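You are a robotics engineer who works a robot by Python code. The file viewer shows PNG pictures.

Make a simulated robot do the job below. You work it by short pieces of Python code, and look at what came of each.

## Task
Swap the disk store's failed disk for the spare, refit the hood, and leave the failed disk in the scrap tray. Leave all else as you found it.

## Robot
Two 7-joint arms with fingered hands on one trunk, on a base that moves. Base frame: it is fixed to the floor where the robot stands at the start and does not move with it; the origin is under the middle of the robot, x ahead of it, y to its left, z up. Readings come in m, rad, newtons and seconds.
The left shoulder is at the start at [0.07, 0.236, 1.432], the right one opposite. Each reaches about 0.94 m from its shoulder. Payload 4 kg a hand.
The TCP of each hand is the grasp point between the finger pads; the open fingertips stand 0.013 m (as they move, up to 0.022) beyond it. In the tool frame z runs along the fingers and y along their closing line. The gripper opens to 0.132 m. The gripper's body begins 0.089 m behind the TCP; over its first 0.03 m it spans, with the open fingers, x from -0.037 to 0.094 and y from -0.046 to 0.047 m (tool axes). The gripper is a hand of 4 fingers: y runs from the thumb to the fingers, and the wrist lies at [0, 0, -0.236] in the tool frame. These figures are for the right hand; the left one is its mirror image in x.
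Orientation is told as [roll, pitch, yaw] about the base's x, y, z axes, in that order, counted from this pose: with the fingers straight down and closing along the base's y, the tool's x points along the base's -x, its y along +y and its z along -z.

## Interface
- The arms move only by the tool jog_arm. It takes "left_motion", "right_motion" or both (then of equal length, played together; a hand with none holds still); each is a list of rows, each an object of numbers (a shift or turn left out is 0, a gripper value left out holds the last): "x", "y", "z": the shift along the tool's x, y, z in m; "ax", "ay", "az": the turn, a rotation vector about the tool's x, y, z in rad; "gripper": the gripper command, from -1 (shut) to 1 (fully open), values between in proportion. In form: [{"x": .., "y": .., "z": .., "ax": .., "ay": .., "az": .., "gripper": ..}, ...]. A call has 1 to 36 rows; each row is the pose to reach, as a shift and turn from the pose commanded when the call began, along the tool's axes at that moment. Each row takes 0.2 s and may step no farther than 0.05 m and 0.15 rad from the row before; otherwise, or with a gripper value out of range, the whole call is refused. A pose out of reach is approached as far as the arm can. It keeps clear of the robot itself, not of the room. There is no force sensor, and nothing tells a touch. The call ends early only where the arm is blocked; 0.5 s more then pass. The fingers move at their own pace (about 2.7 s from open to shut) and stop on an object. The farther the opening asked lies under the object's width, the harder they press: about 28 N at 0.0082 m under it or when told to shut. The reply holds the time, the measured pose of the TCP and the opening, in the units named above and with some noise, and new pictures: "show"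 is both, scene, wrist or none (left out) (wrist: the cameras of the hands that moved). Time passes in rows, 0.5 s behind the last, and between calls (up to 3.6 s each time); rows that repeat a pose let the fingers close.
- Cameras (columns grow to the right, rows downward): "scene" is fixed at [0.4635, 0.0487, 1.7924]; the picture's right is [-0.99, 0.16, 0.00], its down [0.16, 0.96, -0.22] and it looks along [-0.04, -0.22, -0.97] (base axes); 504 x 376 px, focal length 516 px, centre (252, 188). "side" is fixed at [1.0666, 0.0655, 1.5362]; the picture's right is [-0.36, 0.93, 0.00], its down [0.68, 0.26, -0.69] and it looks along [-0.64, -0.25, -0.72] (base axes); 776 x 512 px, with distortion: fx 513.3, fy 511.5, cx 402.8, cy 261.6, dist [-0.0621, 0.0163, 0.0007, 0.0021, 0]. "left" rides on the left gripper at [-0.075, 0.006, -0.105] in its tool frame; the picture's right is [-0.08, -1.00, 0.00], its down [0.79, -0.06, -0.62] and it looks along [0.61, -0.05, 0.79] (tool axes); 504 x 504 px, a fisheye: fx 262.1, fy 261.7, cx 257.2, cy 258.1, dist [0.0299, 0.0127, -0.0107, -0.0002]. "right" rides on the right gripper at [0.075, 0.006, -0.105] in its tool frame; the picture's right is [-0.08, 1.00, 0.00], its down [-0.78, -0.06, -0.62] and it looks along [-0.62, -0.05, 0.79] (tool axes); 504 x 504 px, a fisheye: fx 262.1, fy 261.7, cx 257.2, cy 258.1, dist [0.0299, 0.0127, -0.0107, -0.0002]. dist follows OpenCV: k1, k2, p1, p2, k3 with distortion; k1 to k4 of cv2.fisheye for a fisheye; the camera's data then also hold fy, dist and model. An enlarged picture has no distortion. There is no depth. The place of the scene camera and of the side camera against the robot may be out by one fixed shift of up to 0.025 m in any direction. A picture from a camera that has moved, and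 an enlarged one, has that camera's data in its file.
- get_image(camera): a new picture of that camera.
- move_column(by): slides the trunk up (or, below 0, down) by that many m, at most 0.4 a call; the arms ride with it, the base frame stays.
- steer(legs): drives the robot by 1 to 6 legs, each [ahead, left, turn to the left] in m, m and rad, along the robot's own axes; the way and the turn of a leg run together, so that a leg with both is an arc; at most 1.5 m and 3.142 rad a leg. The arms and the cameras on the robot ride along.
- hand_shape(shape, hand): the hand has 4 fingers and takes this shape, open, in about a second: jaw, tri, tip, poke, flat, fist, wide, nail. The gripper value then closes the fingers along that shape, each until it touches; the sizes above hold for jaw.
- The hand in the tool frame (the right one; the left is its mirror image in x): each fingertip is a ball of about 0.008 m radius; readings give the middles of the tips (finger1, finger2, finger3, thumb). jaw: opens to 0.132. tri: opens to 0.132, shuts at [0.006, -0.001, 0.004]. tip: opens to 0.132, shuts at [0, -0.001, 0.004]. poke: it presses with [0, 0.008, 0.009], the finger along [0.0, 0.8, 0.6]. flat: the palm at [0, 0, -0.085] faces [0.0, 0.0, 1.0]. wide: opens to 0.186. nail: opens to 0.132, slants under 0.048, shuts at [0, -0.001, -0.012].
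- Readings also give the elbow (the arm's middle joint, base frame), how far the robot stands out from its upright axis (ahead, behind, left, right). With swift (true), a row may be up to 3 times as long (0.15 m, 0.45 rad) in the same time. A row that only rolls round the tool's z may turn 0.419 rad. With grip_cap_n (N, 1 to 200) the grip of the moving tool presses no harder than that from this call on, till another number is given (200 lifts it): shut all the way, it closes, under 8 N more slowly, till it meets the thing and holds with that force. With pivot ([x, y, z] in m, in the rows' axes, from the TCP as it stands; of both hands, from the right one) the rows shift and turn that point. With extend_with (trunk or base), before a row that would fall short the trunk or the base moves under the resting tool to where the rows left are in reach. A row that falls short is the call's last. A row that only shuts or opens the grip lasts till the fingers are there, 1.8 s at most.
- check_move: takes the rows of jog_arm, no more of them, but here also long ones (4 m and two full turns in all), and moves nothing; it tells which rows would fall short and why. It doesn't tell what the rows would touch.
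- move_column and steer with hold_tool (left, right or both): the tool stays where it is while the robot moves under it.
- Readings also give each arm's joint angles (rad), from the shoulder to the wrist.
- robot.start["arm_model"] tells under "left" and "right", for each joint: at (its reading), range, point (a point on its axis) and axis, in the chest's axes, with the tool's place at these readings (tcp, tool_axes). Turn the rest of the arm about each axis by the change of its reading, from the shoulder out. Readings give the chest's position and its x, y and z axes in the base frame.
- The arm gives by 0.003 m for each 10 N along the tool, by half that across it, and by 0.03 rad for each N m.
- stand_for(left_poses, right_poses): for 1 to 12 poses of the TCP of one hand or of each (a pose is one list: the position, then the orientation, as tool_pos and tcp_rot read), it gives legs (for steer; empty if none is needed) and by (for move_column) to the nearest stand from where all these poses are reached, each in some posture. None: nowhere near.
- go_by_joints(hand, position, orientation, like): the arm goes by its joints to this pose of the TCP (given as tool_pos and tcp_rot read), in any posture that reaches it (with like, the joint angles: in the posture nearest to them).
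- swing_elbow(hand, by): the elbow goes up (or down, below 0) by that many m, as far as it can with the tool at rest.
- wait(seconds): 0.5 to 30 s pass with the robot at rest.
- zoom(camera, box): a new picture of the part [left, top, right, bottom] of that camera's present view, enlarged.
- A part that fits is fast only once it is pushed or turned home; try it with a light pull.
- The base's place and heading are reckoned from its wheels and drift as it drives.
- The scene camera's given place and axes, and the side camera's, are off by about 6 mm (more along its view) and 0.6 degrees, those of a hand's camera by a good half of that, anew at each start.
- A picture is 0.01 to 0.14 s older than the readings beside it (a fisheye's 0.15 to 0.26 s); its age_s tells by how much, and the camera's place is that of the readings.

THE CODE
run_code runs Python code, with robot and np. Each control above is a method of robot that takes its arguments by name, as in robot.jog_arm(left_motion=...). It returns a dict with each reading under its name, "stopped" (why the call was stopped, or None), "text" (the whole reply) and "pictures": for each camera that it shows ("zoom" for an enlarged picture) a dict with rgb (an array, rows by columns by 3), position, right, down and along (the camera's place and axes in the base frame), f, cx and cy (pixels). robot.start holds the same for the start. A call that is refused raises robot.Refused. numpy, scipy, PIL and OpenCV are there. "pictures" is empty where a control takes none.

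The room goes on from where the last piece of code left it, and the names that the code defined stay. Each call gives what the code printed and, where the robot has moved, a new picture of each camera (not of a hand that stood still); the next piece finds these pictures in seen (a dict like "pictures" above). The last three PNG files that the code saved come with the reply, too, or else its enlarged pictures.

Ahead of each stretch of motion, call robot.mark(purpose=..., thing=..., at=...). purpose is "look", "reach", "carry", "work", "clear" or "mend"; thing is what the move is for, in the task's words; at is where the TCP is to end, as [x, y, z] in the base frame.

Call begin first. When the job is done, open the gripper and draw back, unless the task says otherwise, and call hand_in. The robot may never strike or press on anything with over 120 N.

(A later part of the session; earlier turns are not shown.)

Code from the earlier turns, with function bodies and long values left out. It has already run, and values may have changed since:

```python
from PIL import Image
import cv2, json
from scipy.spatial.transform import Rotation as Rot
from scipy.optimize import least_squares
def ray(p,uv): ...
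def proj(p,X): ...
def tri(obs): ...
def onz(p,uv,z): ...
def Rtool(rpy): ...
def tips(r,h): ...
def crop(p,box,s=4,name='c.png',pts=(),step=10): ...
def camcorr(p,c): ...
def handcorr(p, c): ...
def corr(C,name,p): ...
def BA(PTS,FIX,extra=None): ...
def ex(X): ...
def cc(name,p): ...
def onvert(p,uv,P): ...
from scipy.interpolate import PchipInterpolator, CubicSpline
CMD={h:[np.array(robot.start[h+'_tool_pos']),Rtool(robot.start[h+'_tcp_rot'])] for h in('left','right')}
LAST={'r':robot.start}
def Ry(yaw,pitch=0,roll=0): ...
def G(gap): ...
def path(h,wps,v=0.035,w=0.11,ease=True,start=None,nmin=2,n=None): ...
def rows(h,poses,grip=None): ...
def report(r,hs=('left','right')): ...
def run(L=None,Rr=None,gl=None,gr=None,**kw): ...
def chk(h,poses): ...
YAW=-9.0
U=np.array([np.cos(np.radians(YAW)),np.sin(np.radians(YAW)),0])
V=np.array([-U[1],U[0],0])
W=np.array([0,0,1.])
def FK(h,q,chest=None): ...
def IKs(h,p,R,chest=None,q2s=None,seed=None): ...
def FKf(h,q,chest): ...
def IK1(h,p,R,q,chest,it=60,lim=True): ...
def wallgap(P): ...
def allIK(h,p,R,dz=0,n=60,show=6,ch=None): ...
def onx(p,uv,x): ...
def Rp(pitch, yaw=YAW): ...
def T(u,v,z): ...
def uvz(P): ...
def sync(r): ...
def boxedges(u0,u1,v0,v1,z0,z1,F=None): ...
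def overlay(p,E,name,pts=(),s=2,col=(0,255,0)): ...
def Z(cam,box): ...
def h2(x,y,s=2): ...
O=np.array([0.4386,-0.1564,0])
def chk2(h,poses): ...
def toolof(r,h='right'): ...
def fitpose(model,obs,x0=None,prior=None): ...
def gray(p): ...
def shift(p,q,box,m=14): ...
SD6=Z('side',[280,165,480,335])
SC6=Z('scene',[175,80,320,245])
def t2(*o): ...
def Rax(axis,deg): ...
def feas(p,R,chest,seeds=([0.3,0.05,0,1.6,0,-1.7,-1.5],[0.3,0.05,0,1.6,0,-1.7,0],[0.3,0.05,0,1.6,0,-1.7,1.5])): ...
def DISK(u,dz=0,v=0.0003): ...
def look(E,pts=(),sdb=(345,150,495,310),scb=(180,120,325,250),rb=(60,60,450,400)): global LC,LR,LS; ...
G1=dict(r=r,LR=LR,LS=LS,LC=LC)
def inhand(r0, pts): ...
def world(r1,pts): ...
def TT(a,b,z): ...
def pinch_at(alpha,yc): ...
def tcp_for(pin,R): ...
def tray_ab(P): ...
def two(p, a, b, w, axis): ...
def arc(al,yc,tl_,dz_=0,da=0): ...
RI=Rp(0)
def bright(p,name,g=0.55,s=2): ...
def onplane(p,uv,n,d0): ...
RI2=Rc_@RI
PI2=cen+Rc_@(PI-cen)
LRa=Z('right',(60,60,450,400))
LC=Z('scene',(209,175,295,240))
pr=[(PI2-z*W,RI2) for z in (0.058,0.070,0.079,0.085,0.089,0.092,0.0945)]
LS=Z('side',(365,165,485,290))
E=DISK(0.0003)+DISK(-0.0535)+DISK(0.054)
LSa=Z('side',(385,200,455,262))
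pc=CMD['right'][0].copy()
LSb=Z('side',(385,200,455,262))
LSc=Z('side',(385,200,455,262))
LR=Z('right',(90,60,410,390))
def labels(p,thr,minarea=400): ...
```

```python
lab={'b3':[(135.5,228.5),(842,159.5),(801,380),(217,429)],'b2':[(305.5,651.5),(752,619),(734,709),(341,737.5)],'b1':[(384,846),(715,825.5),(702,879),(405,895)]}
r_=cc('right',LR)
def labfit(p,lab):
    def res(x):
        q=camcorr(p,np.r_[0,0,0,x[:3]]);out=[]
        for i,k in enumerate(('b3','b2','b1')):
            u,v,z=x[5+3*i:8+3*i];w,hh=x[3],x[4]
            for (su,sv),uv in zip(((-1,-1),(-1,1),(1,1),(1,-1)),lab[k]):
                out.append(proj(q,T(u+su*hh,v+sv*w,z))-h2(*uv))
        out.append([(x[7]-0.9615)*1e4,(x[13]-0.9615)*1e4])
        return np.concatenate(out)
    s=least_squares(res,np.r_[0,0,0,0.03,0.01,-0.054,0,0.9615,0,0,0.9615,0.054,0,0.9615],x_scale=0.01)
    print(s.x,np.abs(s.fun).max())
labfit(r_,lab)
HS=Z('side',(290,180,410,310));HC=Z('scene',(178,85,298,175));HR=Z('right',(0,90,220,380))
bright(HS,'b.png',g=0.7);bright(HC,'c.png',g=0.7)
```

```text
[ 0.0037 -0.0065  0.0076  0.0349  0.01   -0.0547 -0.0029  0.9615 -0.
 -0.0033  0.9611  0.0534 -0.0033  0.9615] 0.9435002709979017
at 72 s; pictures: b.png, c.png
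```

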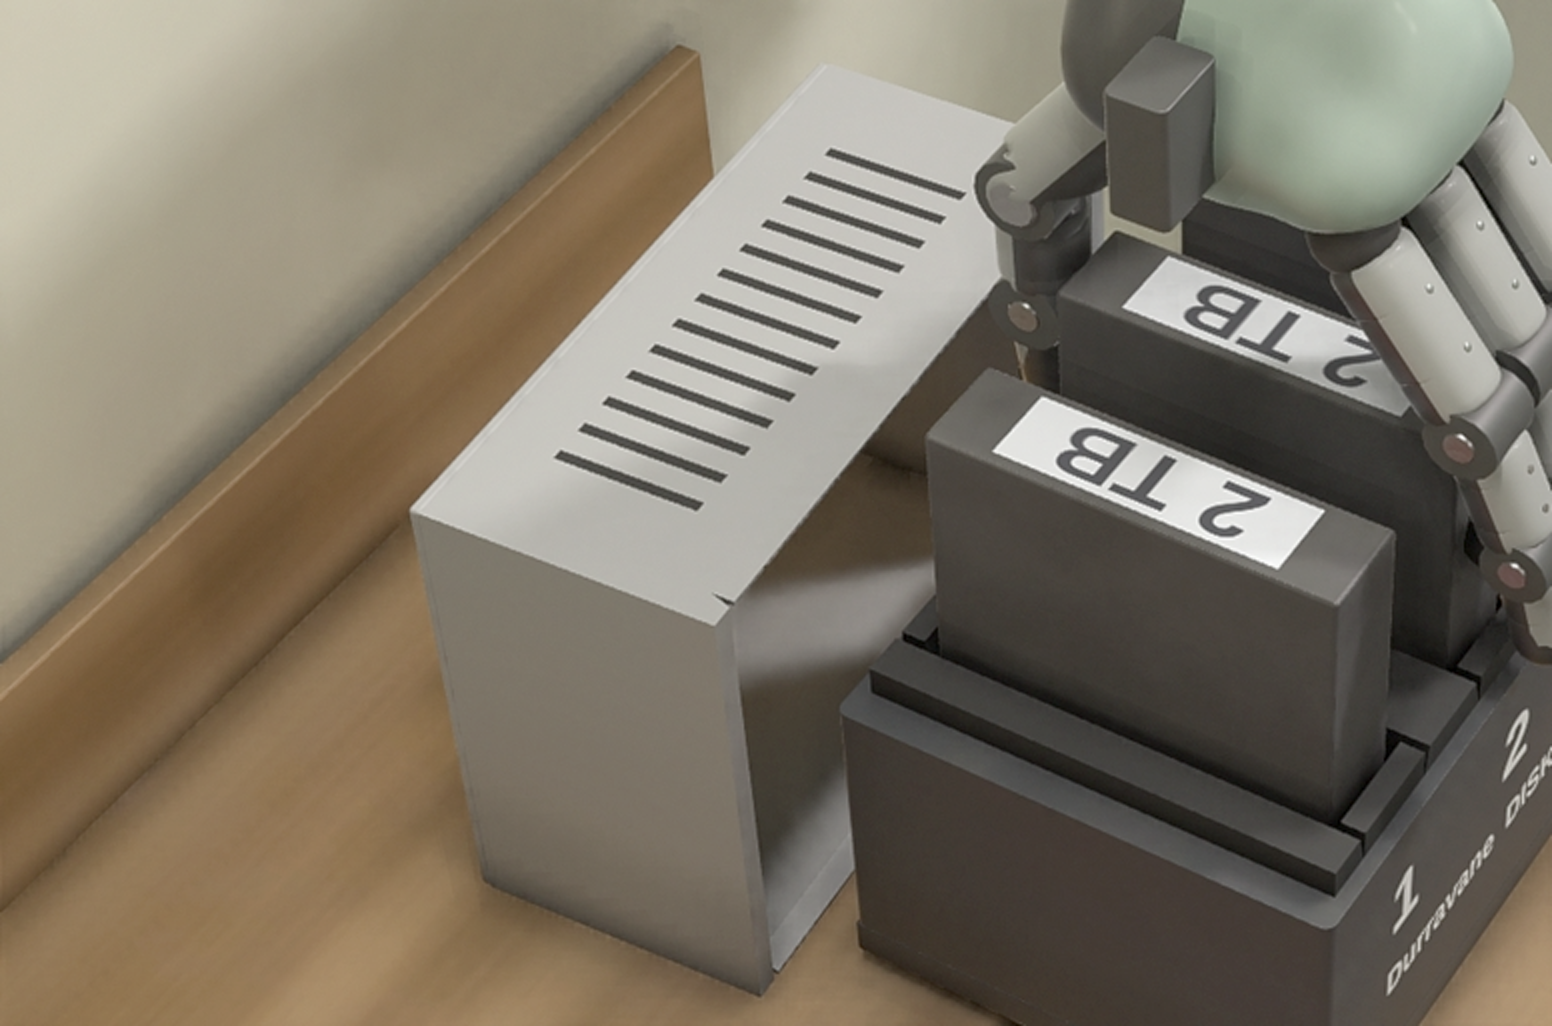

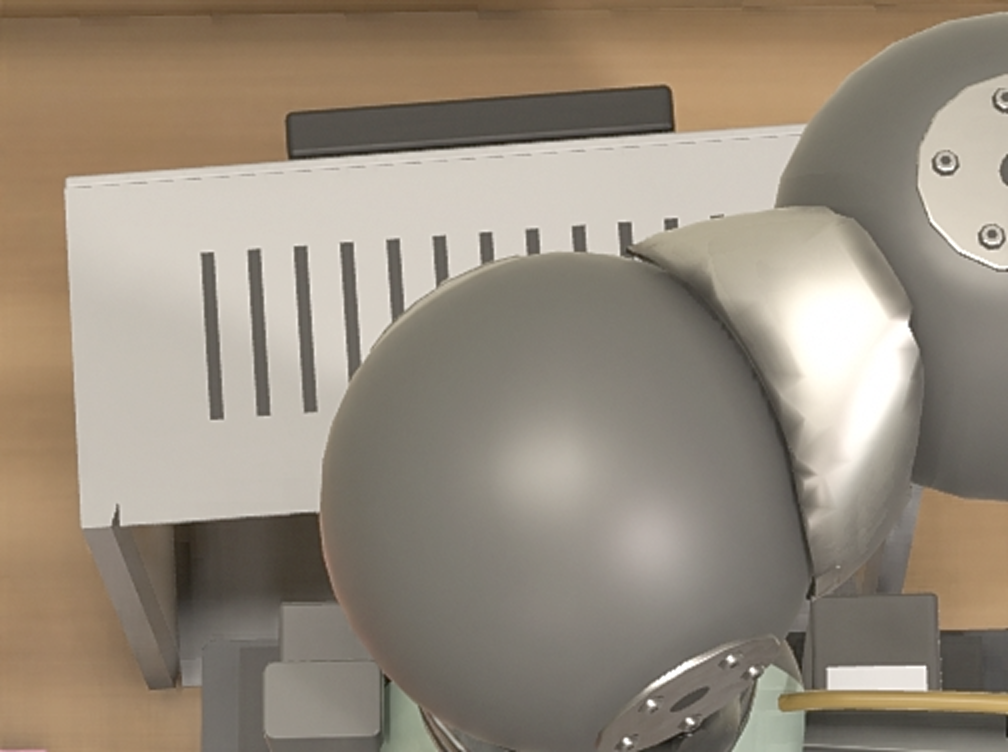

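```python
hs=cc('side',HS);hc_=cc('scene',HC)
A_=t2((hs,h2(413,512)),(hc_,h2(66,179)));B_=t2((hs,h2(716,626)),(hc_,h2(81,529)));Bb=t2((hs,h2(762,995)),(hc_,h2(149,688)))
print(A_,B_,Bb,uvz(onz(hs,h2(824,65),A_[0][2])),uvz(onz(hs,h2(484,880),Bb[0][2])))
print('rim flat',uvz(onz(hc_,h2(113,526),A_[0][2])),uvz(onz(hc_,h2(119,505),A_[0][2])))
print('handle',uvz(onz(hc_,h2(287,114),0.872)),uvz(onz(hc_,h2(671,86),0.872)))
print('near end',t2((cc('side',SD6),(424,104)),(cc('scene',SC6),(345,138))),uvz(onz(cc('scene',SC6),(345,138),A_[0][2])),uvz(onz(cc('scene',SC6),(337,44),A_[0][2])))
print('table end',[uvz(onz(cc('scene',SC6),uv,0.799)) for uv in[(390,50),(401,370)]],[uvz(onz(hs,h2(*uv),0.799)) for uv in[(2,910),(400,526)]],[uvz(onz(hs,h2(*uv),0.859)) for uv in[(2,696),(700,52)]])
print('store back',uvz(onz(hs,h2(842,712),0.887)),uvz(onz(hs,h2(860,945),0.801)))
```

```text
(array([ 0.1157, -0.1578,  0.9268]), [0.0002, 0.0002]) (array([ 0.1115, -0.0782,  0.9277]), [0.0002, 0.0002]) (array([ 0.1111, -0.0789,  0.7996]), [0.0002, 0.0002]) [-0.0643 -0.1682  0.9268] [ 0.1156 -0.1584  0.7996]
rim flat [ 0.1047 -0.0788  0.9268] [ 0.1035 -0.0834  0.9268]
handle [ 0.0722 -0.1953  0.872 ] [-0.0164 -0.2006  0.872 ]
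near end (array([-0.0676, -0.088 ,  0.9292]), [0.0004, 0.0004]) [-0.0677 -0.0892  0.9268] [-0.064  -0.1677  0.9268]
table end [array([-0.1212, -0.2155,  0.799 ]), array([-0.118 ,  0.0764,  0.799 ])] [array([ 0.1825, -0.2551,  0.799 ]), array([ 0.0266, -0.2541,  0.799 ])] [array([ 0.164 , -0.2547,  0.859 ]), array([-0.1217, -0.2536,  0.859 ])]
store back [ 0.0888 -0.0638  0.887 ] [ 0.0872 -0.0661  0.801 ]
at 72 s; pictures: none, as the robot has not moved
```

```python
robot.mark(purpose='clear',thing='spare disk',at=[float(v) for v in pc+0.075*W])
r=run(Rr=[(pc+0.002*W,RI2),(pc+0.002*W,RI2)],gr=G(0.117))
pr=path('right',[(pc+0.045*W,RI),(pc+0.075*W-0.01*U,Rp(4))],v=0.026)
r=run(Rr=pr,gr=G(0.117))
LSd=Z('side',(385,200,455,262));print('spare label vs push',shift(LSc,LSd,(180,110,330,190)))
DEL=0.003*V   # world = reading + DEL
hy=np.radians(3.24);hh_=np.cos(hy)*U+np.sin(hy)*V;nn_=-np.sin(hy)*U+np.cos(hy)*V
H0=T(-0.068,-0.0885,0.7993);RH0=np.array([hh_,nn_,W]).T
thumb=np.array([0.0045,0.0065,0.098]);fing=np.array([0.018,-0.088,0.098])
yl=(fing-thumb)/np.linalg.norm(fing-thumb);fl=np.array([-yl[1],yl[0],0]);pt=np.radians(25)
dl=np.cos(pt)*fl-np.sin(pt)*W;xl=np.cross(yl,dl);Rl=np.array([xl,yl,dl]).T
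pl_=(thumb+fing)/2-0.005*dl+0.001*yl+np.array([0,-0.0015,0])
def handfor(Hp,Hr): return (Hp+Hr@pl_-DEL,Hr@Rl)
GB=handfor(H0,RH0);print(uvz(GB[0]),GB[1])
PREB=(GB[0]-0.04*GB[1][:,2],GB[1])
def slerpdir(a,b,s):
    rv=np.cross(a,b);ang=np.arctan2(np.linalg.norm(rv),a@b);return Rot.from_rotvec(rv/np.linalg.norm(rv)*ang*s).as_matrix()
def transit(P,Rb,N,roll_sign=1,sd=None):
    Ra=CMD['right'][1];Sw=slerpdir(Ra[:,2],Rb[:,2],1);rel=(Sw@Ra).T@Rb;ro=np.arctan2(rel[1,0],rel[0,0])
    if ro*roll_sign<0: ro+=2*np.pi*roll_sign
    P=np.array([CMD['right'][0]]+P);f=PchipInterpolator(sd or np.linspace(0,1,len(P)),P)
    sp=np.minimum(1,np.minimum(np.arange(1,N+1),np.arange(N,0,-1))/2.5);ts=np.cumsum(sp)/sp.sum()
    return [(f(s),slerpdir(Ra[:,2],Rb[:,2],s)@Ra@Rax([0,0,1],np.degrees(ro*s))) for s in ts],np.degrees(ro)
pr,ro=transit([T(-0.075,-0.04,1.02),T(-0.115,-0.10,0.975),PREB[0]],PREB[1],27);print(ro)
def hoodpose(th,vp,du,lift=0.003,yaw_=0):
    return T(du,vp,0.7993+lift),Rax(W,YAW+yaw_)@Rax([1,0,0],-th)
ROLL=[handfor(*hoodpose(th,vp,-0.152)) for th,vp in[(0,-0.10),(15,-0.125),(30,-0.149),(45,-0.175),(60,-0.196),(75,-0.212),(90,-0.222)]]
print([uvz(x[0]) for x in ROLL])
print(chk2('right',pr+[GB]+ROLL))
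```

```text
t 73.0 stopped None chest [-0.2375, 0.147, 1.4303]
right pos [0.4423, -0.1567, 0.9322] rot [0.014, 0.017, -0.158] gap 0.1146 err [0.0016 0.0011 0.0007] [ 0.0002  0.0013 -0.0011] 
   elbow [0.092, -0.1338, 1.2087] q [0.784, 0.126, 0.138, 0.763, -0.541, -1.564, -1.059] 
   tips [[0.0234, 0.08, 0.002], [0.0007, 0.0598, 0.007], [-0.0231, 0.0804, 0.0019], [-0.0003, -0.0643, 0.0031]]
t 75.2 stopped None chest [-0.2377, 0.147, 1.4304]
right pos [0.4332, -0.1554, 1.0038] rot [-0.001, -0.067, -0.159] gap 0.117 err [ 0.0023  0.0009 -0.0007] [-0.0005  0.0029 -0.002 ] 
   elbow [0.0709, -0.1136, 1.1861] q [0.696, 0.045, 0.264, 1.131, -0.644, -1.787, -1.023] 
   tips [[0.023, 0.1036, -0.0122], [0.0004, 0.0657, 0.0045], [-0.0236, 0.101, -0.0118], [0.0001, -0.0682, 0.0039]]
spare label vs push (np.float32(0.817088), np.float32(-0.8359196), 0.9951333403587341)
[-0.0586 -0.1349  0.8994] [[ 0.4223  0.0414  0.9055]
 [ 0.0175 -0.9991  0.0375]
 [ 0.9063  0.     -0.4226]]
169.12175403039737
[array([-0.1451, -0.1469,  0.9024]), array([-0.1451, -0.1445,  0.9104]), array([-0.1451, -0.1399,  0.9109]), array([-0.1451, -0.1382,  0.9041]), array([-0.1451, -0.1342,  0.8904]), array([-0.1451, -0.1297,  0.8706]), array([-0.1451, -0.1249,  0.8462])]
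every row is in reach
at 75 s; pictures: scene, right, side, 197_zoom.png
```

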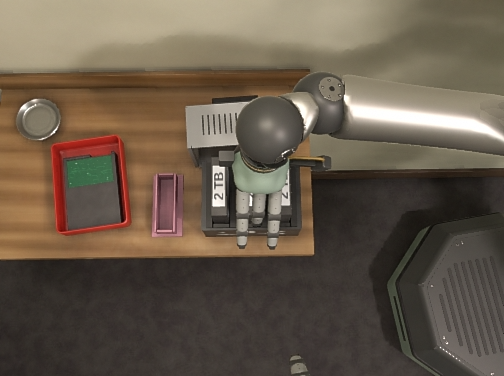

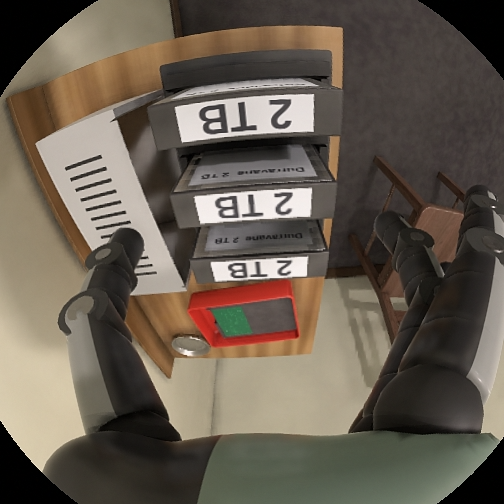

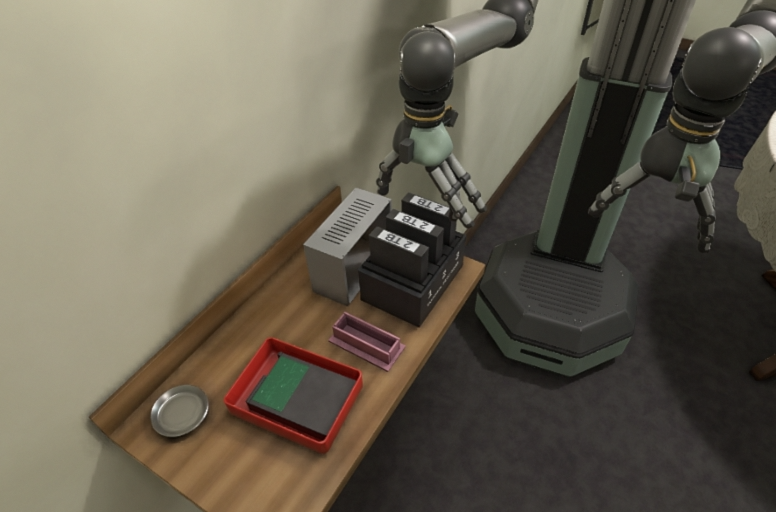

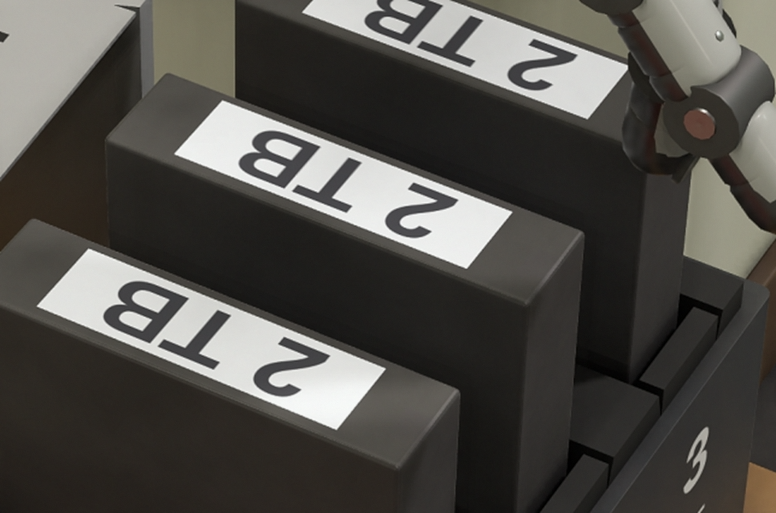

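```python
def handpts(g):
    gs=[0.0,0.043,0.10,0.132]
    dip=(np.interp(g,gs,[0.028,0.048,0.062,0.070]),np.interp(g,gs,[-0.005,-0.010,-0.017,-0.020]))
    pip=(np.interp(g,gs,[0.053,0.064,0.062,0.058]),np.interp(g,gs,[-0.028,-0.040,-0.049,-0.052]))
    out=[]
    for nm,x,s in(('f1',0.023,1),('f2',0,1),('f3',-0.023,1),('th',0,-1)):
        ch_=[np.array([x,s*(g/2+0.0085),0.005]),np.array([x,s*dip[0],dip[1]]),np.array([x,s*pip[0],pip[1]]),np.array([x,s*0.029,-0.088])]
        rs=[0.0095,0.011,0.013,0.012]
        for i in range(3):
            for t in(0,0.5): out.append((nm+str(i),ch_[i]+(ch_[i+1]-ch_[i])*t,rs[i] if t==0 else 0.0095))
    out+=[('palm',np.array([0,0,-0.125]),0.047),('cam',np.array([0.075,0.006,-0.105]),0.022),('box',np.array([-0.05,0,-0.115]),0.022),('w1',np.array([0,0,-0.18]),0.04),('wrist',np.array([0,0,-0.236]),0.06)]
    return out
BU=np.array([U,V,W]).T
def obox(lo,hi,P=None,R=None): return (O if P is None else P,BU if R is None else R,np.array(lo),np.array(hi))
SCENE={'store':obox([-.0885,-.064,.8],[.0885,.064,.887]),'block':obox([-.08,-.059,.8],[.08,.059,.896]),'disks':obox([-.0665,-.0505,.8],[.0668,.0507,.9617]),
'table':obox([-.12,-.27,.77],[.52,.105,.7993]),'upstand':obox([-.122,-.272,.77],[.52,-.2545,.859]),'wall':obox([-2,-.4,0],[2,-.27,2.5])}
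def hoodbox(Hp,Hr): return {'hood':obox([0,-.08,0],[.18,0,.1275],Hp,Hr),'handle':obox([.045,-.116,.0557],[.135,-.08,.0717],Hp,Hr)}
def clear(poses,g,sc_,top=4):
    best={}
    for i,(p,R) in enumerate(poses):
        for nm,c,rad in handpts(g[i] if isinstance(g,(list,np.ndarray)) else g):
            P=p+DEL+R@c
            for k,(o,B,lo,hi) in sc_.items():
                x=B.T@(P-o);d=np.maximum(lo-x,x-hi);d=(np.linalg.norm(np.maximum(d,0)) if d.max()>0 else d.max())-rad
                if k not in best or d<best[k][0]: best[k]=(round(float(d),4),nm,i)
    return sorted(best.items(),key=lambda kv:kv[1][0])[:top]
SC_={**SCENE,**hoodbox(H0,RH0)}
print(clear(pr,0.132,SC_),'\n',clear(pr,0.094,SC_))
ap=[(GB[0]-s*GB[1][:,2],GB[1]) for s in np.linspace(0.04,0,9)]
print(clear(ap,0.092,SC_,6))
print(clear(ROLL,0.078,SCENE,6))
q=np.array(r['right_joint angles']);chs=np.array(r['chest position'])
for p_,R_ in pr+[GB]+ROLL:
    q,ok=IK1('right',p_,R_,q,chs);e=FKf('right',q,chs)[2][3]
print(q,e)
```

```text
[('block', (0.0216, 'th0', 26)), ('store', (0.022, 'th0', 26)), ('hood', (0.0282, 'f20', 23)), ('wall', (0.0288, 'wrist', 26))] 
 [('hood', (0.0149, 'f10', 25)), ('store', (0.0263, 'th0', 26)), ('block', (0.0275, 'th0', 26)), ('wall', (0.0288, 'wrist', 26))]
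[('hood', (0.0006, 'th0', 7)), ('store', (0.0076, 'th0', 8)), ('block', (0.0091, 'th0', 8)), ('disks', (0.0176, 'th0', 8)), ('handle', (0.0264, 'f30', 8)), ('wall', (0.0288, 'wrist', 0))]
[('table', (0.0178, 'th0', 6)), ('wall', (0.0359, 'wrist', 0)), ('store', (0.0437, 'f10', 6)), ('block', (0.053, 'f10', 6)), ('upstand', (0.0588, 'f31', 0)), ('disks', (0.0687, 'f10', 6))]
[-0.0877 -0.314   0.5864  1.2441 -0.0019  0.4462 -0.2724] [-0.1747  0.0034  1.0939]
at 75 s; pictures: none, as the robot has not moved
```

```python
robot.mark(purpose='mend',thing='hood',at=[float(v) for v in GB[0]])
r=robot.hand_shape(shape='jaw',hand='right');LAST['r']=r
PREB=(GB[0]-0.03*GB[1][:,2],GB[1])
pr,ro=transit([T(-0.075,-0.04,1.02),T(-0.112,-0.10,0.972),PREB[0]],PREB[1],27)
print(clear(pr,0.098,SC_))
t=chk2('right',pr);print(t)
def hoodE(Hp,Hr):
    F=lambda a,b,c:Hp+Hr@np.array([a,b,c])
    return boxedges(0,.18,-.08,0,0,.1275,F)+boxedges(.045,.135,-.116,-.104,.0557,.0717,F)
def look2(E,r,sdb,scb,rb=(60,60,450,400),g=0.75):
    global LR,LS,LC
    tp=[x+DEL for x in tips(r,'right')]
    LR=Z('right',rb);LS=Z('side',sdb);LC=Z('scene',scb)
    def br(p): q=dict(p);q['rgb']=np.clip((p['rgb']/255.)**g*255,0,255).astype(np.uint8);return q
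    hr=cc('right',br(LR));hr['position']=hr['position']+DEL
    overlay(hr,E,'a.png',tp);overlay(cc('side',br(LS)),E,'b.png',tp,s=1);overlay(cc('scene',br(LC)),E,'c.png',tp)
    print('tips (world)',[uvz(x) for x in tp])
if 'every' in t:
    r=run(Rr=pr,gr=G(0.098))
    look2(hoodE(H0,RH0),r,(295,130,445,290),(225,70,355,200))
```

```text
[('hood', (0.0116, 'f20', 23)), ('block', (0.0185, 'th0', 26)), ('store', (0.0187, 'th0', 26)), ('disks', (0.0296, 'th0', 26))]
every row is in reach
t 82.7 stopped None chest [-0.2385, 0.1485, 1.4312]
right pos [0.3315, -0.2816, 0.9149] rot [0.005, 1.138, -3.098] gap 0.0973 err [-0.0009  0.      0.0028] [-0.002  -0.0036 -0.0023] 
   elbow [-0.1039, -0.0462, 1.0879] q [0.152, -0.183, 1.082, 1.477, -0.96, -0.525, 1.264] 
   tips [[0.023, 0.057, 0.0049], [0.0008, 0.0575, 0.0064], [-0.023, 0.057, 0.0056], [-0.0002, -0.0594, 0.0043]]
tips (world) [array([-0.0613, -0.1905,  0.9338]), array([-0.069 , -0.1926,  0.9131]), array([-0.0796, -0.1943,  0.8918]), array([-0.094 , -0.0784,  0.9128])]
at 83 s; pictures: scene, right, side, a.png, b.png, c.png
```

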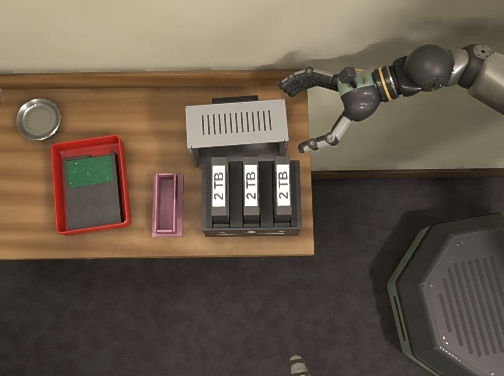

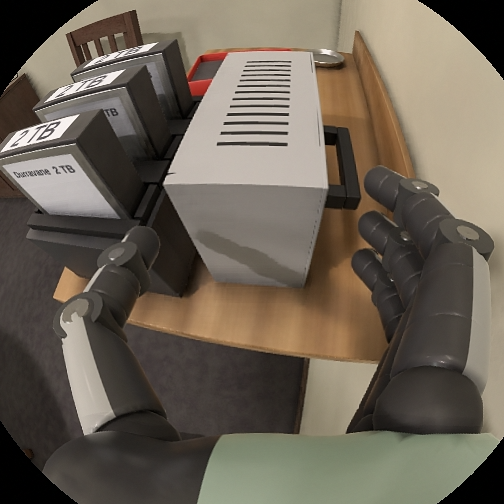

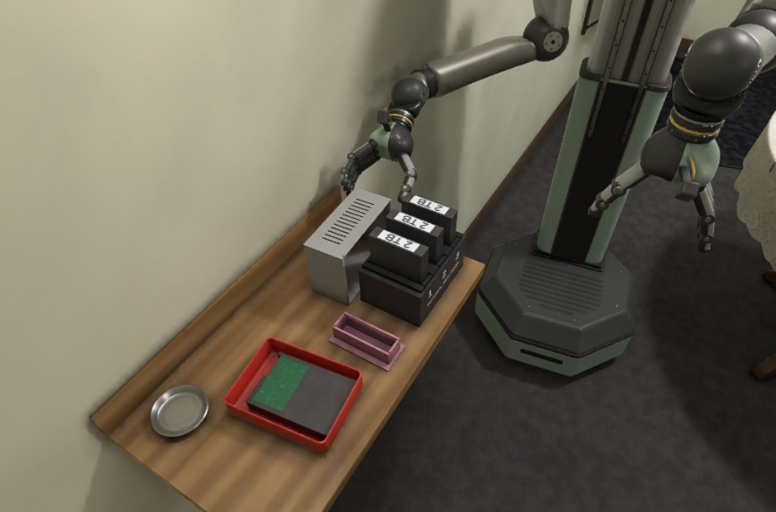

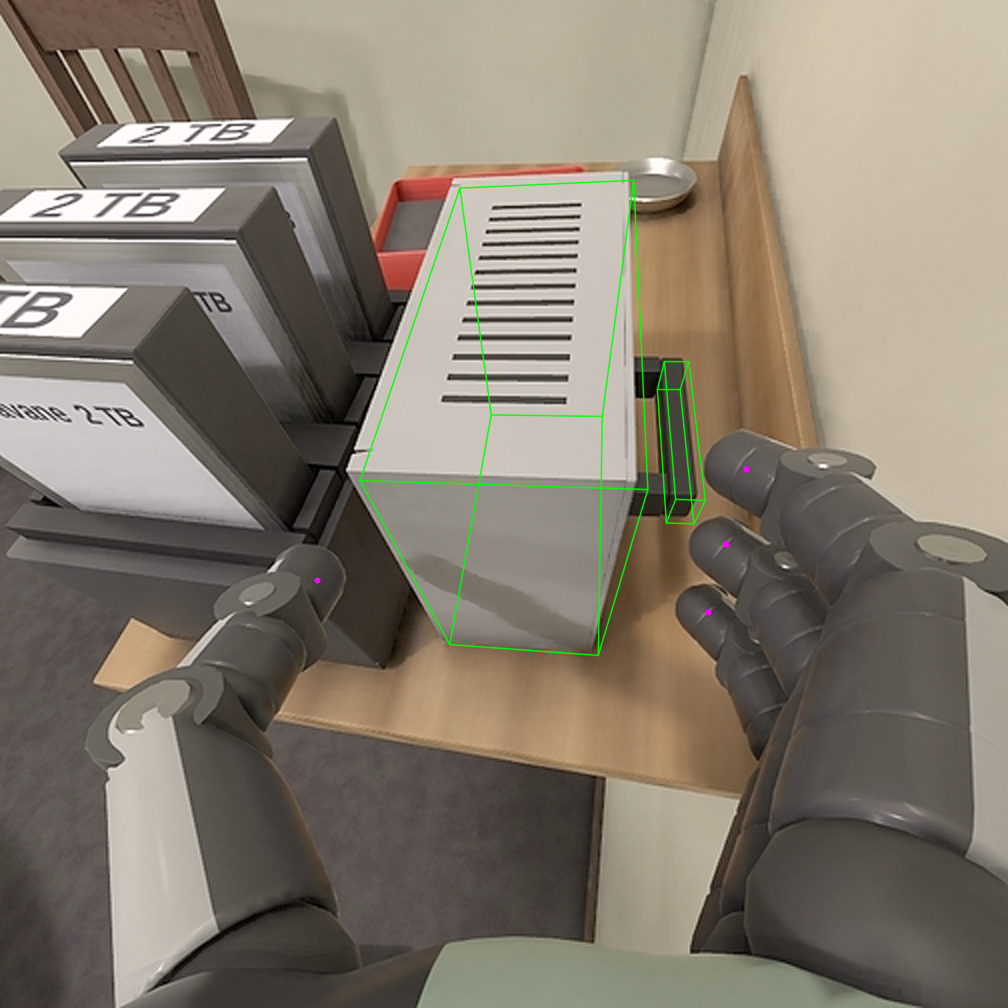

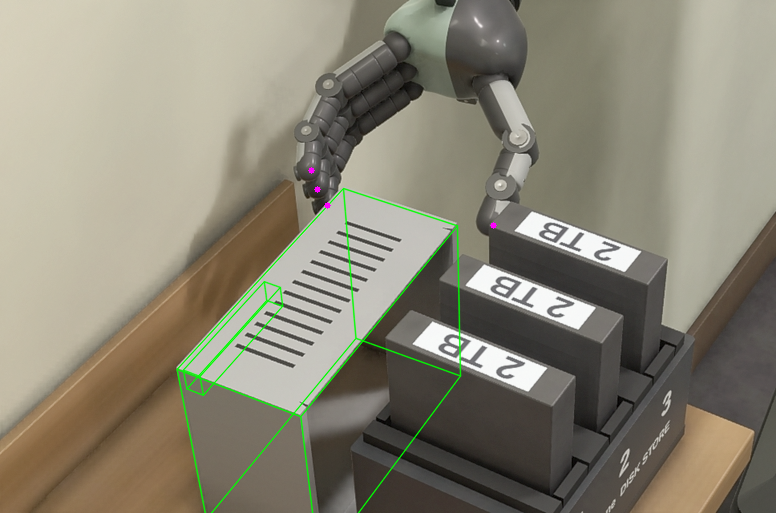

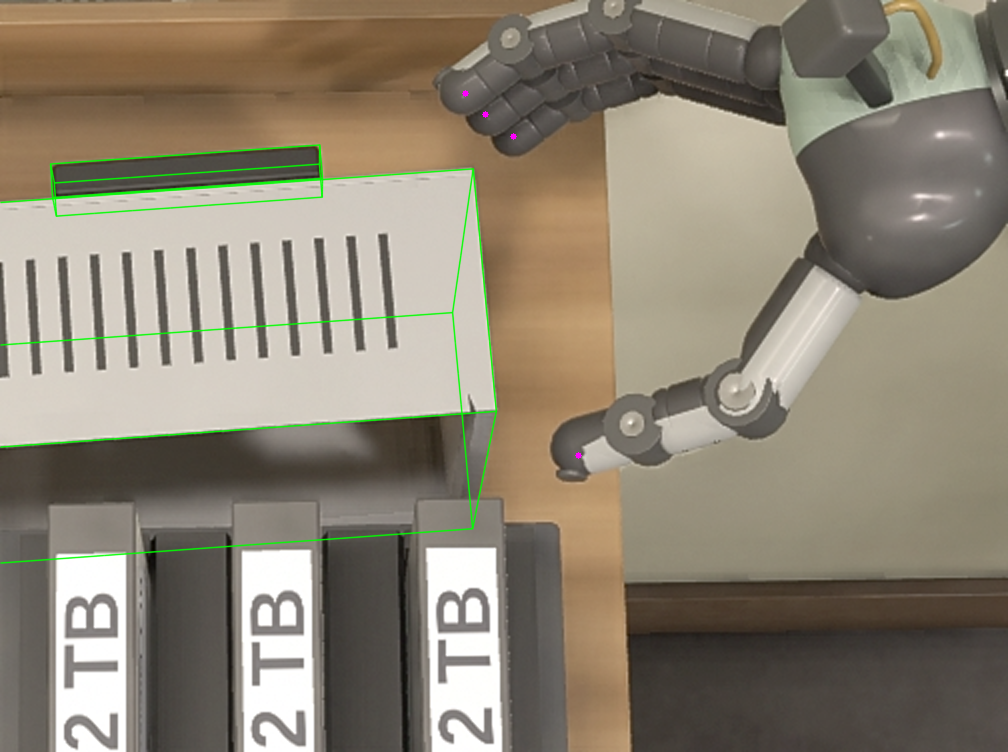

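```python
DEL=0.001*V
GB=handfor(H0,RH0);pg=GB[0]-0.001*W+0.0005*U;d_=GB[1][:,2]
pr=[(pg-s*d_,GB[1]) for s in(0.024,0.014,0.006,0.001,0,0)]
r=run(Rr=pr,gr=[G(0.098)]*5+[-1])
look2(hoodE(H0,RH0),r,(295,130,445,290),(170,70,345,200))
GBr=dict(r=r,LR=LR)
```

```text
t 86.0 stopped None chest [-0.2386, 0.1487, 1.4312]
right pos [0.3596, -0.2781, 0.8982] rot [0.014, 1.139, -3.092] gap 0.0738 err [-0.0008  0.0005 -0.0002] [-0.0057 -0.0048 -0.0045] 
   elbow [-0.0898, -0.0587, 1.0922] q [0.195, -0.159, 1.045, 1.363, -0.869, -0.497, 1.183] 
   tips [[0.0231, 0.0456, 0.0047], [0.0008, 0.0438, 0.0054], [-0.0228, 0.043, 0.0048], [0.0005, -0.0488, 0.003]]
tips (world) [array([-0.0365, -0.1735,  0.9175]), array([-0.0454, -0.1735,  0.8969]), array([-0.0558, -0.1749,  0.8757]), array([-0.0655, -0.0831,  0.8971])]
at 86 s; pictures: scene, right, side, a.png, b.png, c.png
```

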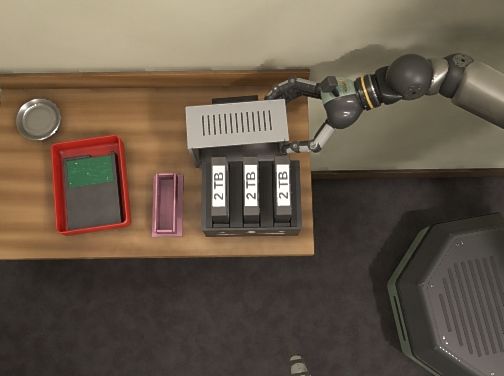

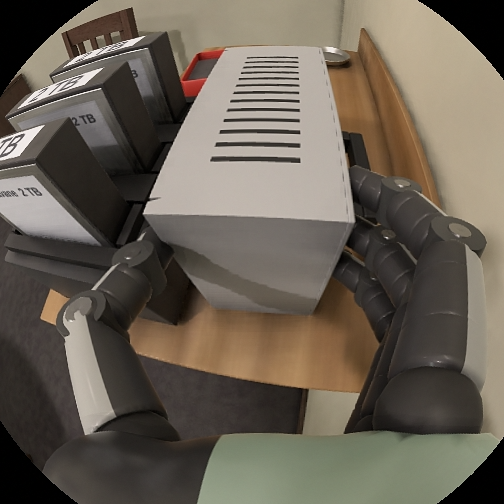

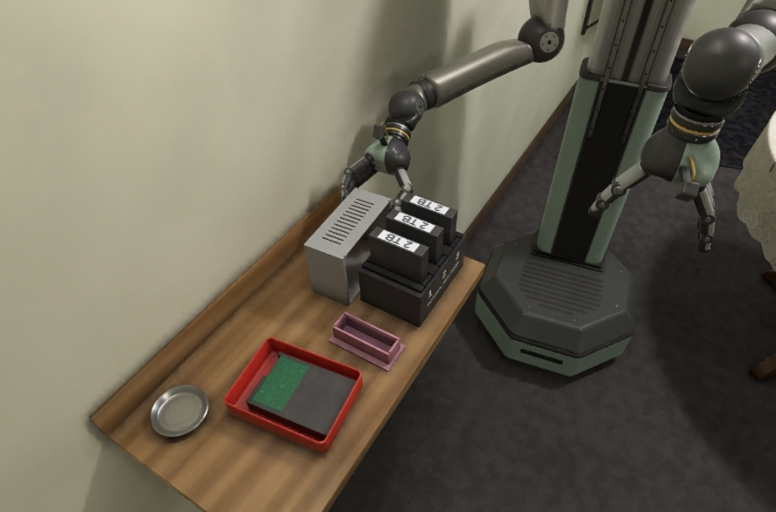

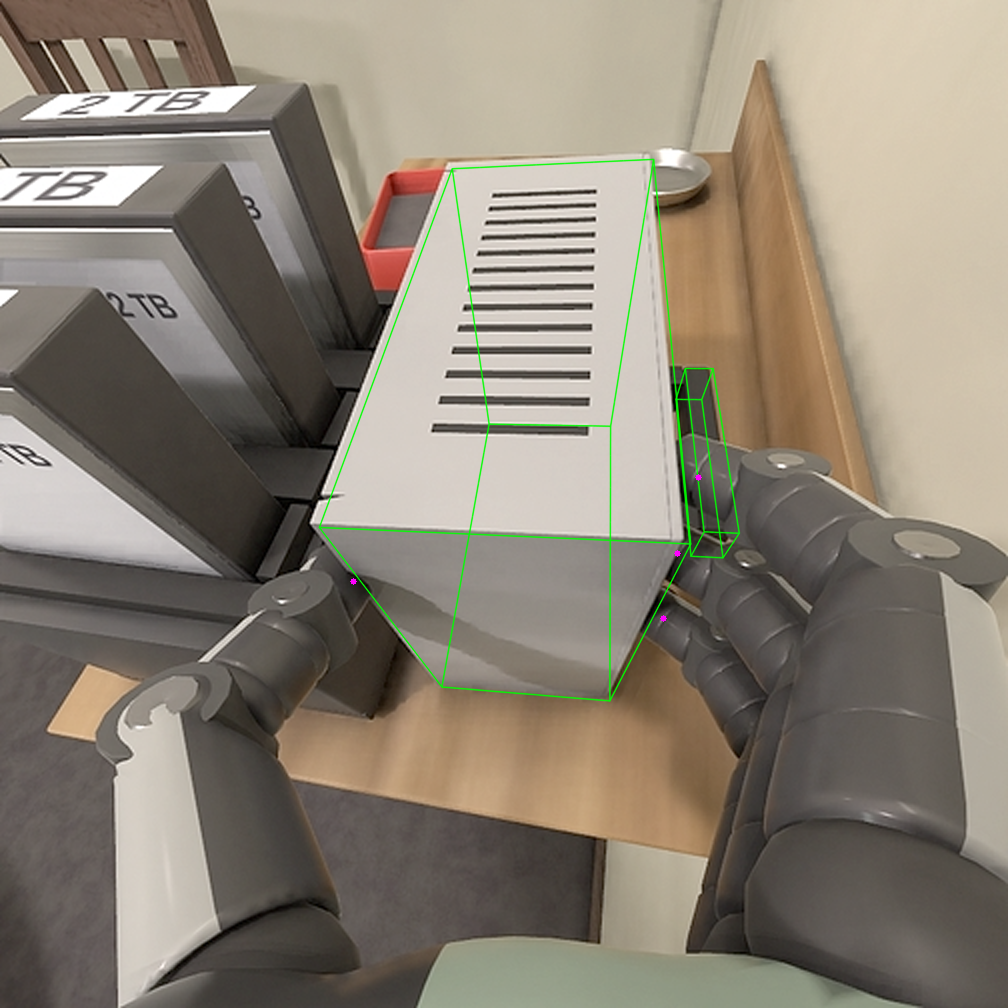

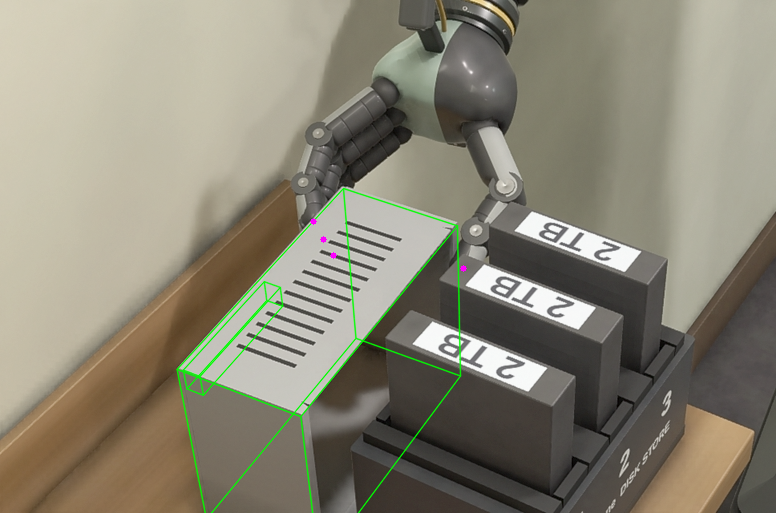

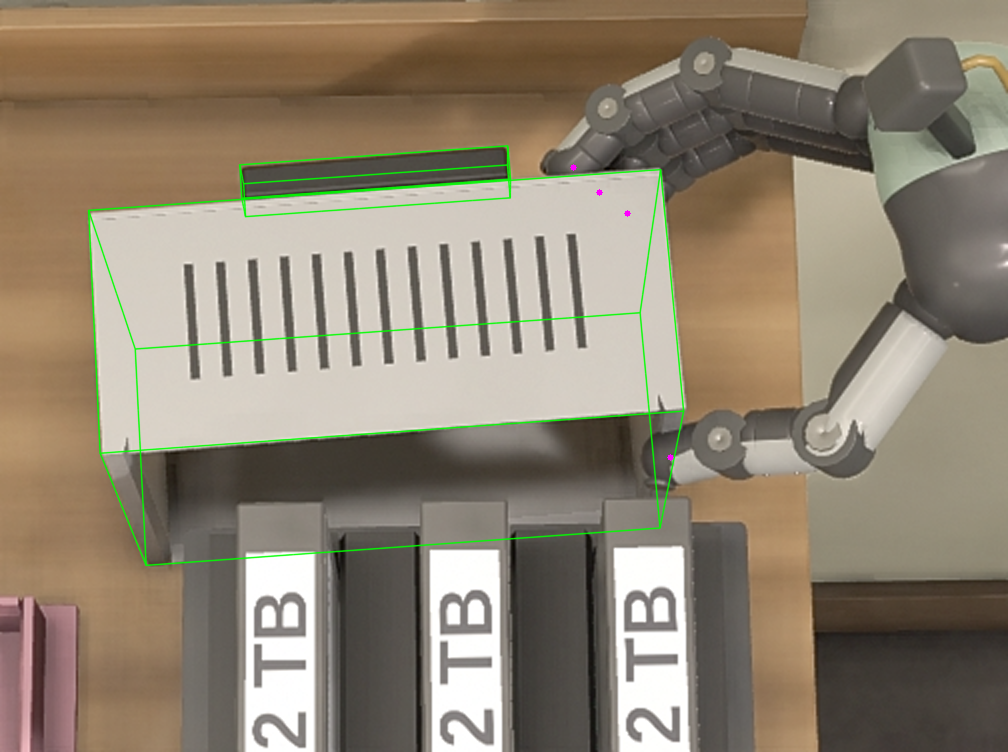

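```python
pl_=RH0.T@(pg+DEL-H0);Rl=RH0.T@GB[1]
def hoodfrom(p,R):
    Hr=R@Rl.T;return p+DEL-Hr@pl_,Hr
robot.mark(purpose='mend',thing='hood',at=[float(v) for v in handfor(*hoodpose(90,-0.222,-0.15))[0]])
w=[handfor(*hoodpose(0,-0.093,-0.10,0.003,2)),handfor(*hoodpose(4,-0.106,-0.138,0.003,0.5)),handfor(*hoodpose(15,-0.125,-0.15,0.003,0))]
pr=path('right',w,v=0.016,w=0.07)
t=chk2('right',pr);print(len(pr),t,clear(pr,0.074,SCENE))
if 'every' in t:
    r=run(Rr=pr)
    Hp,Hr=hoodfrom(*toolof(r))
    look2(hoodE(Hp,Hr),r,(305,130,455,290),(205,70,380,200))
    print('in-hand shift',shift(GBr['LR'],LR,(200,130,320,280)))
```

```text
10 every row is in reach [('block', (0.0133, 'th1', 0)), ('store', (0.0134, 'th1', 0)), ('disks', (0.0252, 'th1', 0)), ('wall', (0.0354, 'wrist', 1))]
t 89.2 stopped None chest [-0.2389, 0.1487, 1.4311]
right pos [0.2757, -0.2747, 0.9096] rot [0.53, 1.034, -2.687] gap 0.0733 err [0.0003 0.0004 0.0002] [-0.0024  0.0002 -0.0016] 
   elbow [-0.2448, -0.079, 1.0867] q [-0.276, -0.07, 0.572, 1.73, -0.449, -0.314, 1.316] 
   tips [[0.0231, 0.0456, 0.0047], [0.0008, 0.0438, 0.0054], [-0.0227, 0.0421, 0.0047], [0.0005, -0.0488, 0.003]]
tips (world) [array([-0.1221, -0.1781,  0.9392]), array([-0.1311, -0.1829,  0.9192]), array([-0.1418, -0.1882,  0.8989]), array([-0.1463, -0.0945,  0.8961])]
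in-hand shift (np.float32(-0.34465334), np.float32(0.8681402), 0.8522545695304871)
at 89 s; pictures: scene, right, side, a.png, b.png, c.png
```

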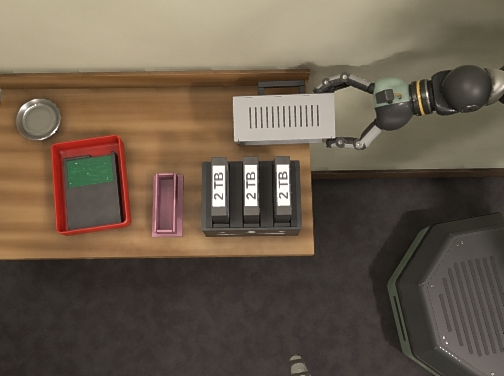

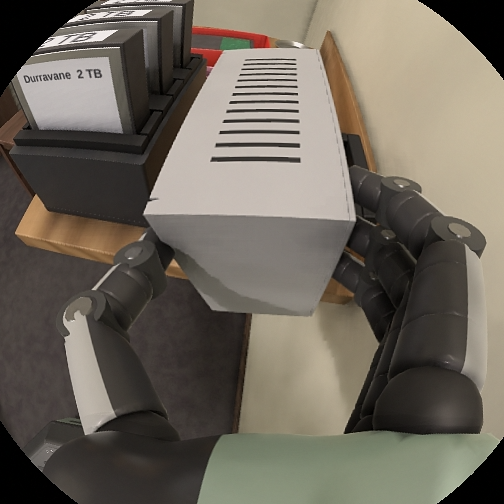

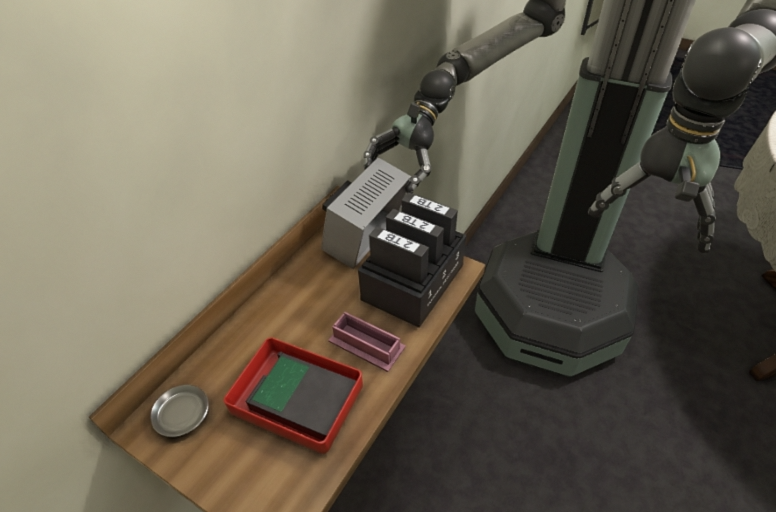

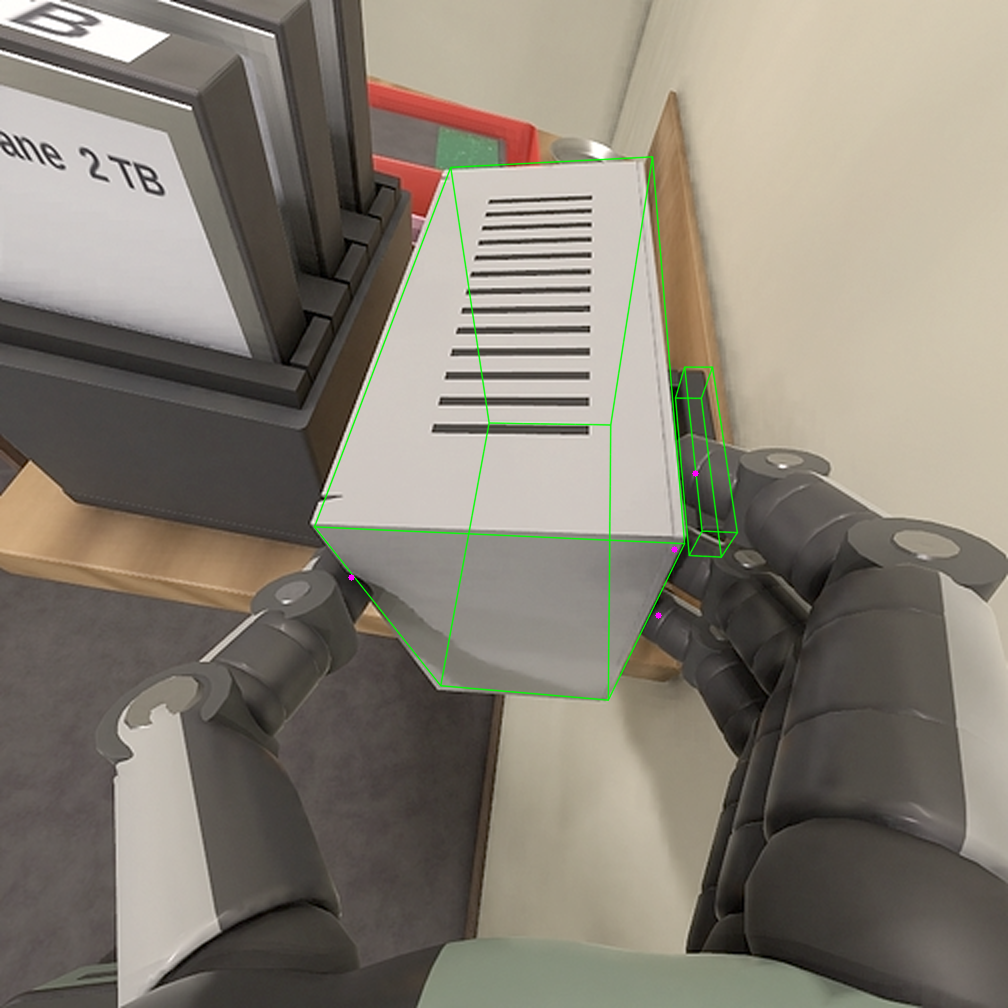

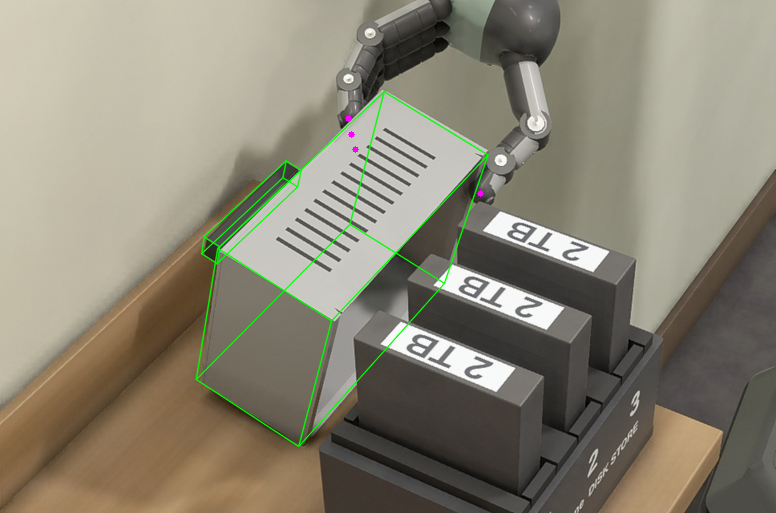

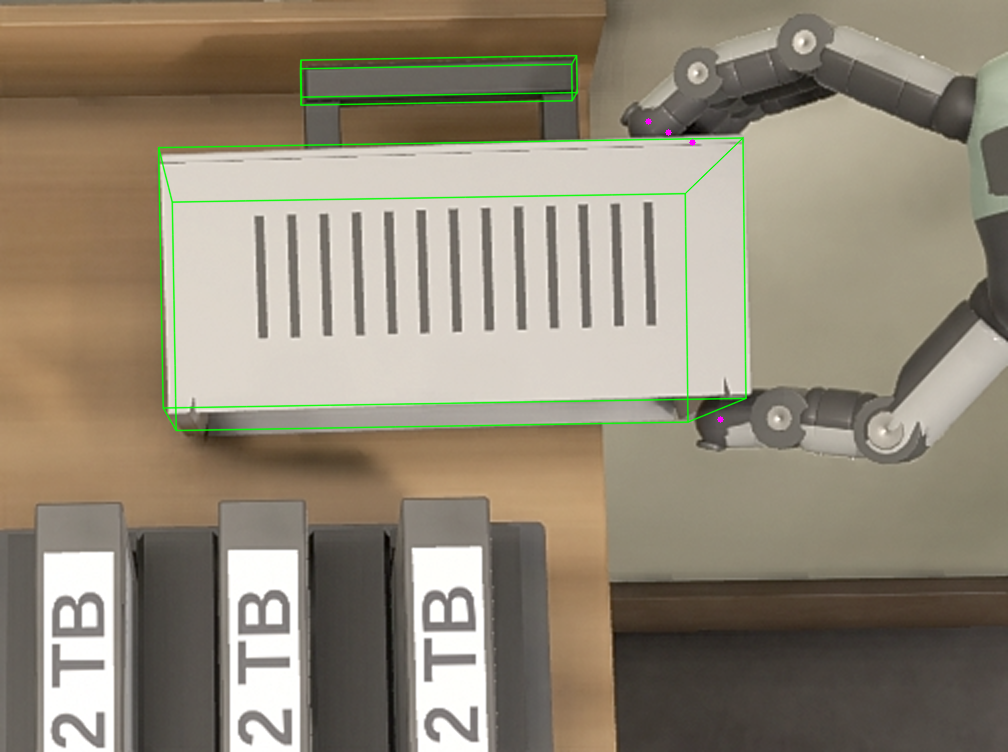

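```python
w=[handfor(*hoodpose(th,vp,-0.15,lf,-0.3)) for th,vp,lf in[(30,-0.150,.0035),(45,-0.176,.0035),(60,-0.197,.0035),(75,-0.213,.0035),(85,-0.220,.003),(90,-0.222,0.001)]]
pr=path('right',w,v=0.016,w=0.1)
t=chk2('right',pr);print(len(pr),t,clear(pr,0.074,SCENE))
if 'every' in t:
    r=run(Rr=pr)
    Hp,Hr=hoodfrom(*toolof(r))
    look2(hoodE(Hp,Hr),r,(305,130,455,290),(205,70,380,200))
    print('in-hand shift',shift(GBr['LR'],LR,(200,130,320,280)))
```

```text
16 every row is in reach [('table', (0.0145, 'th0', 15)), ('store', (0.0425, 'f10', 15)), ('wall', (0.0489, 'f32', 0)), ('block', (0.0519, 'f10', 15))]
t 93.2 stopped None chest [-0.2387, 0.149, 1.4311]
right pos [0.2781, -0.2562, 0.8463] rot [1.447, -0.064, -2.162] gap 0.0732 err [-0.0008  0.0004  0.0021] [-0.0062 -0.0018  0.0039] 
   elbow [-0.1958, -0.0471, 1.0866] q [-0.148, -0.138, 0.22, 1.213, 0.401, 0.412, 0.044] 
   tips [[0.0231, 0.0456, 0.0047], [0.0008, 0.0438, 0.0054], [-0.0227, 0.0421, 0.0047], [0.0005, -0.0488, 0.003]]
tips (world) [array([-0.1227, -0.1035,  0.8894]), array([-0.1317, -0.124 ,  0.889 ]), array([-0.1424, -0.145 ,  0.8889]), array([-0.1468, -0.1238,  0.7976])]
in-hand shift (np.float32(-1.1253302), np.float32(0.011572452), 0.6598527431488037)
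at 93 s; pictures: scene, right, side, a.png, b.png, c.png
```

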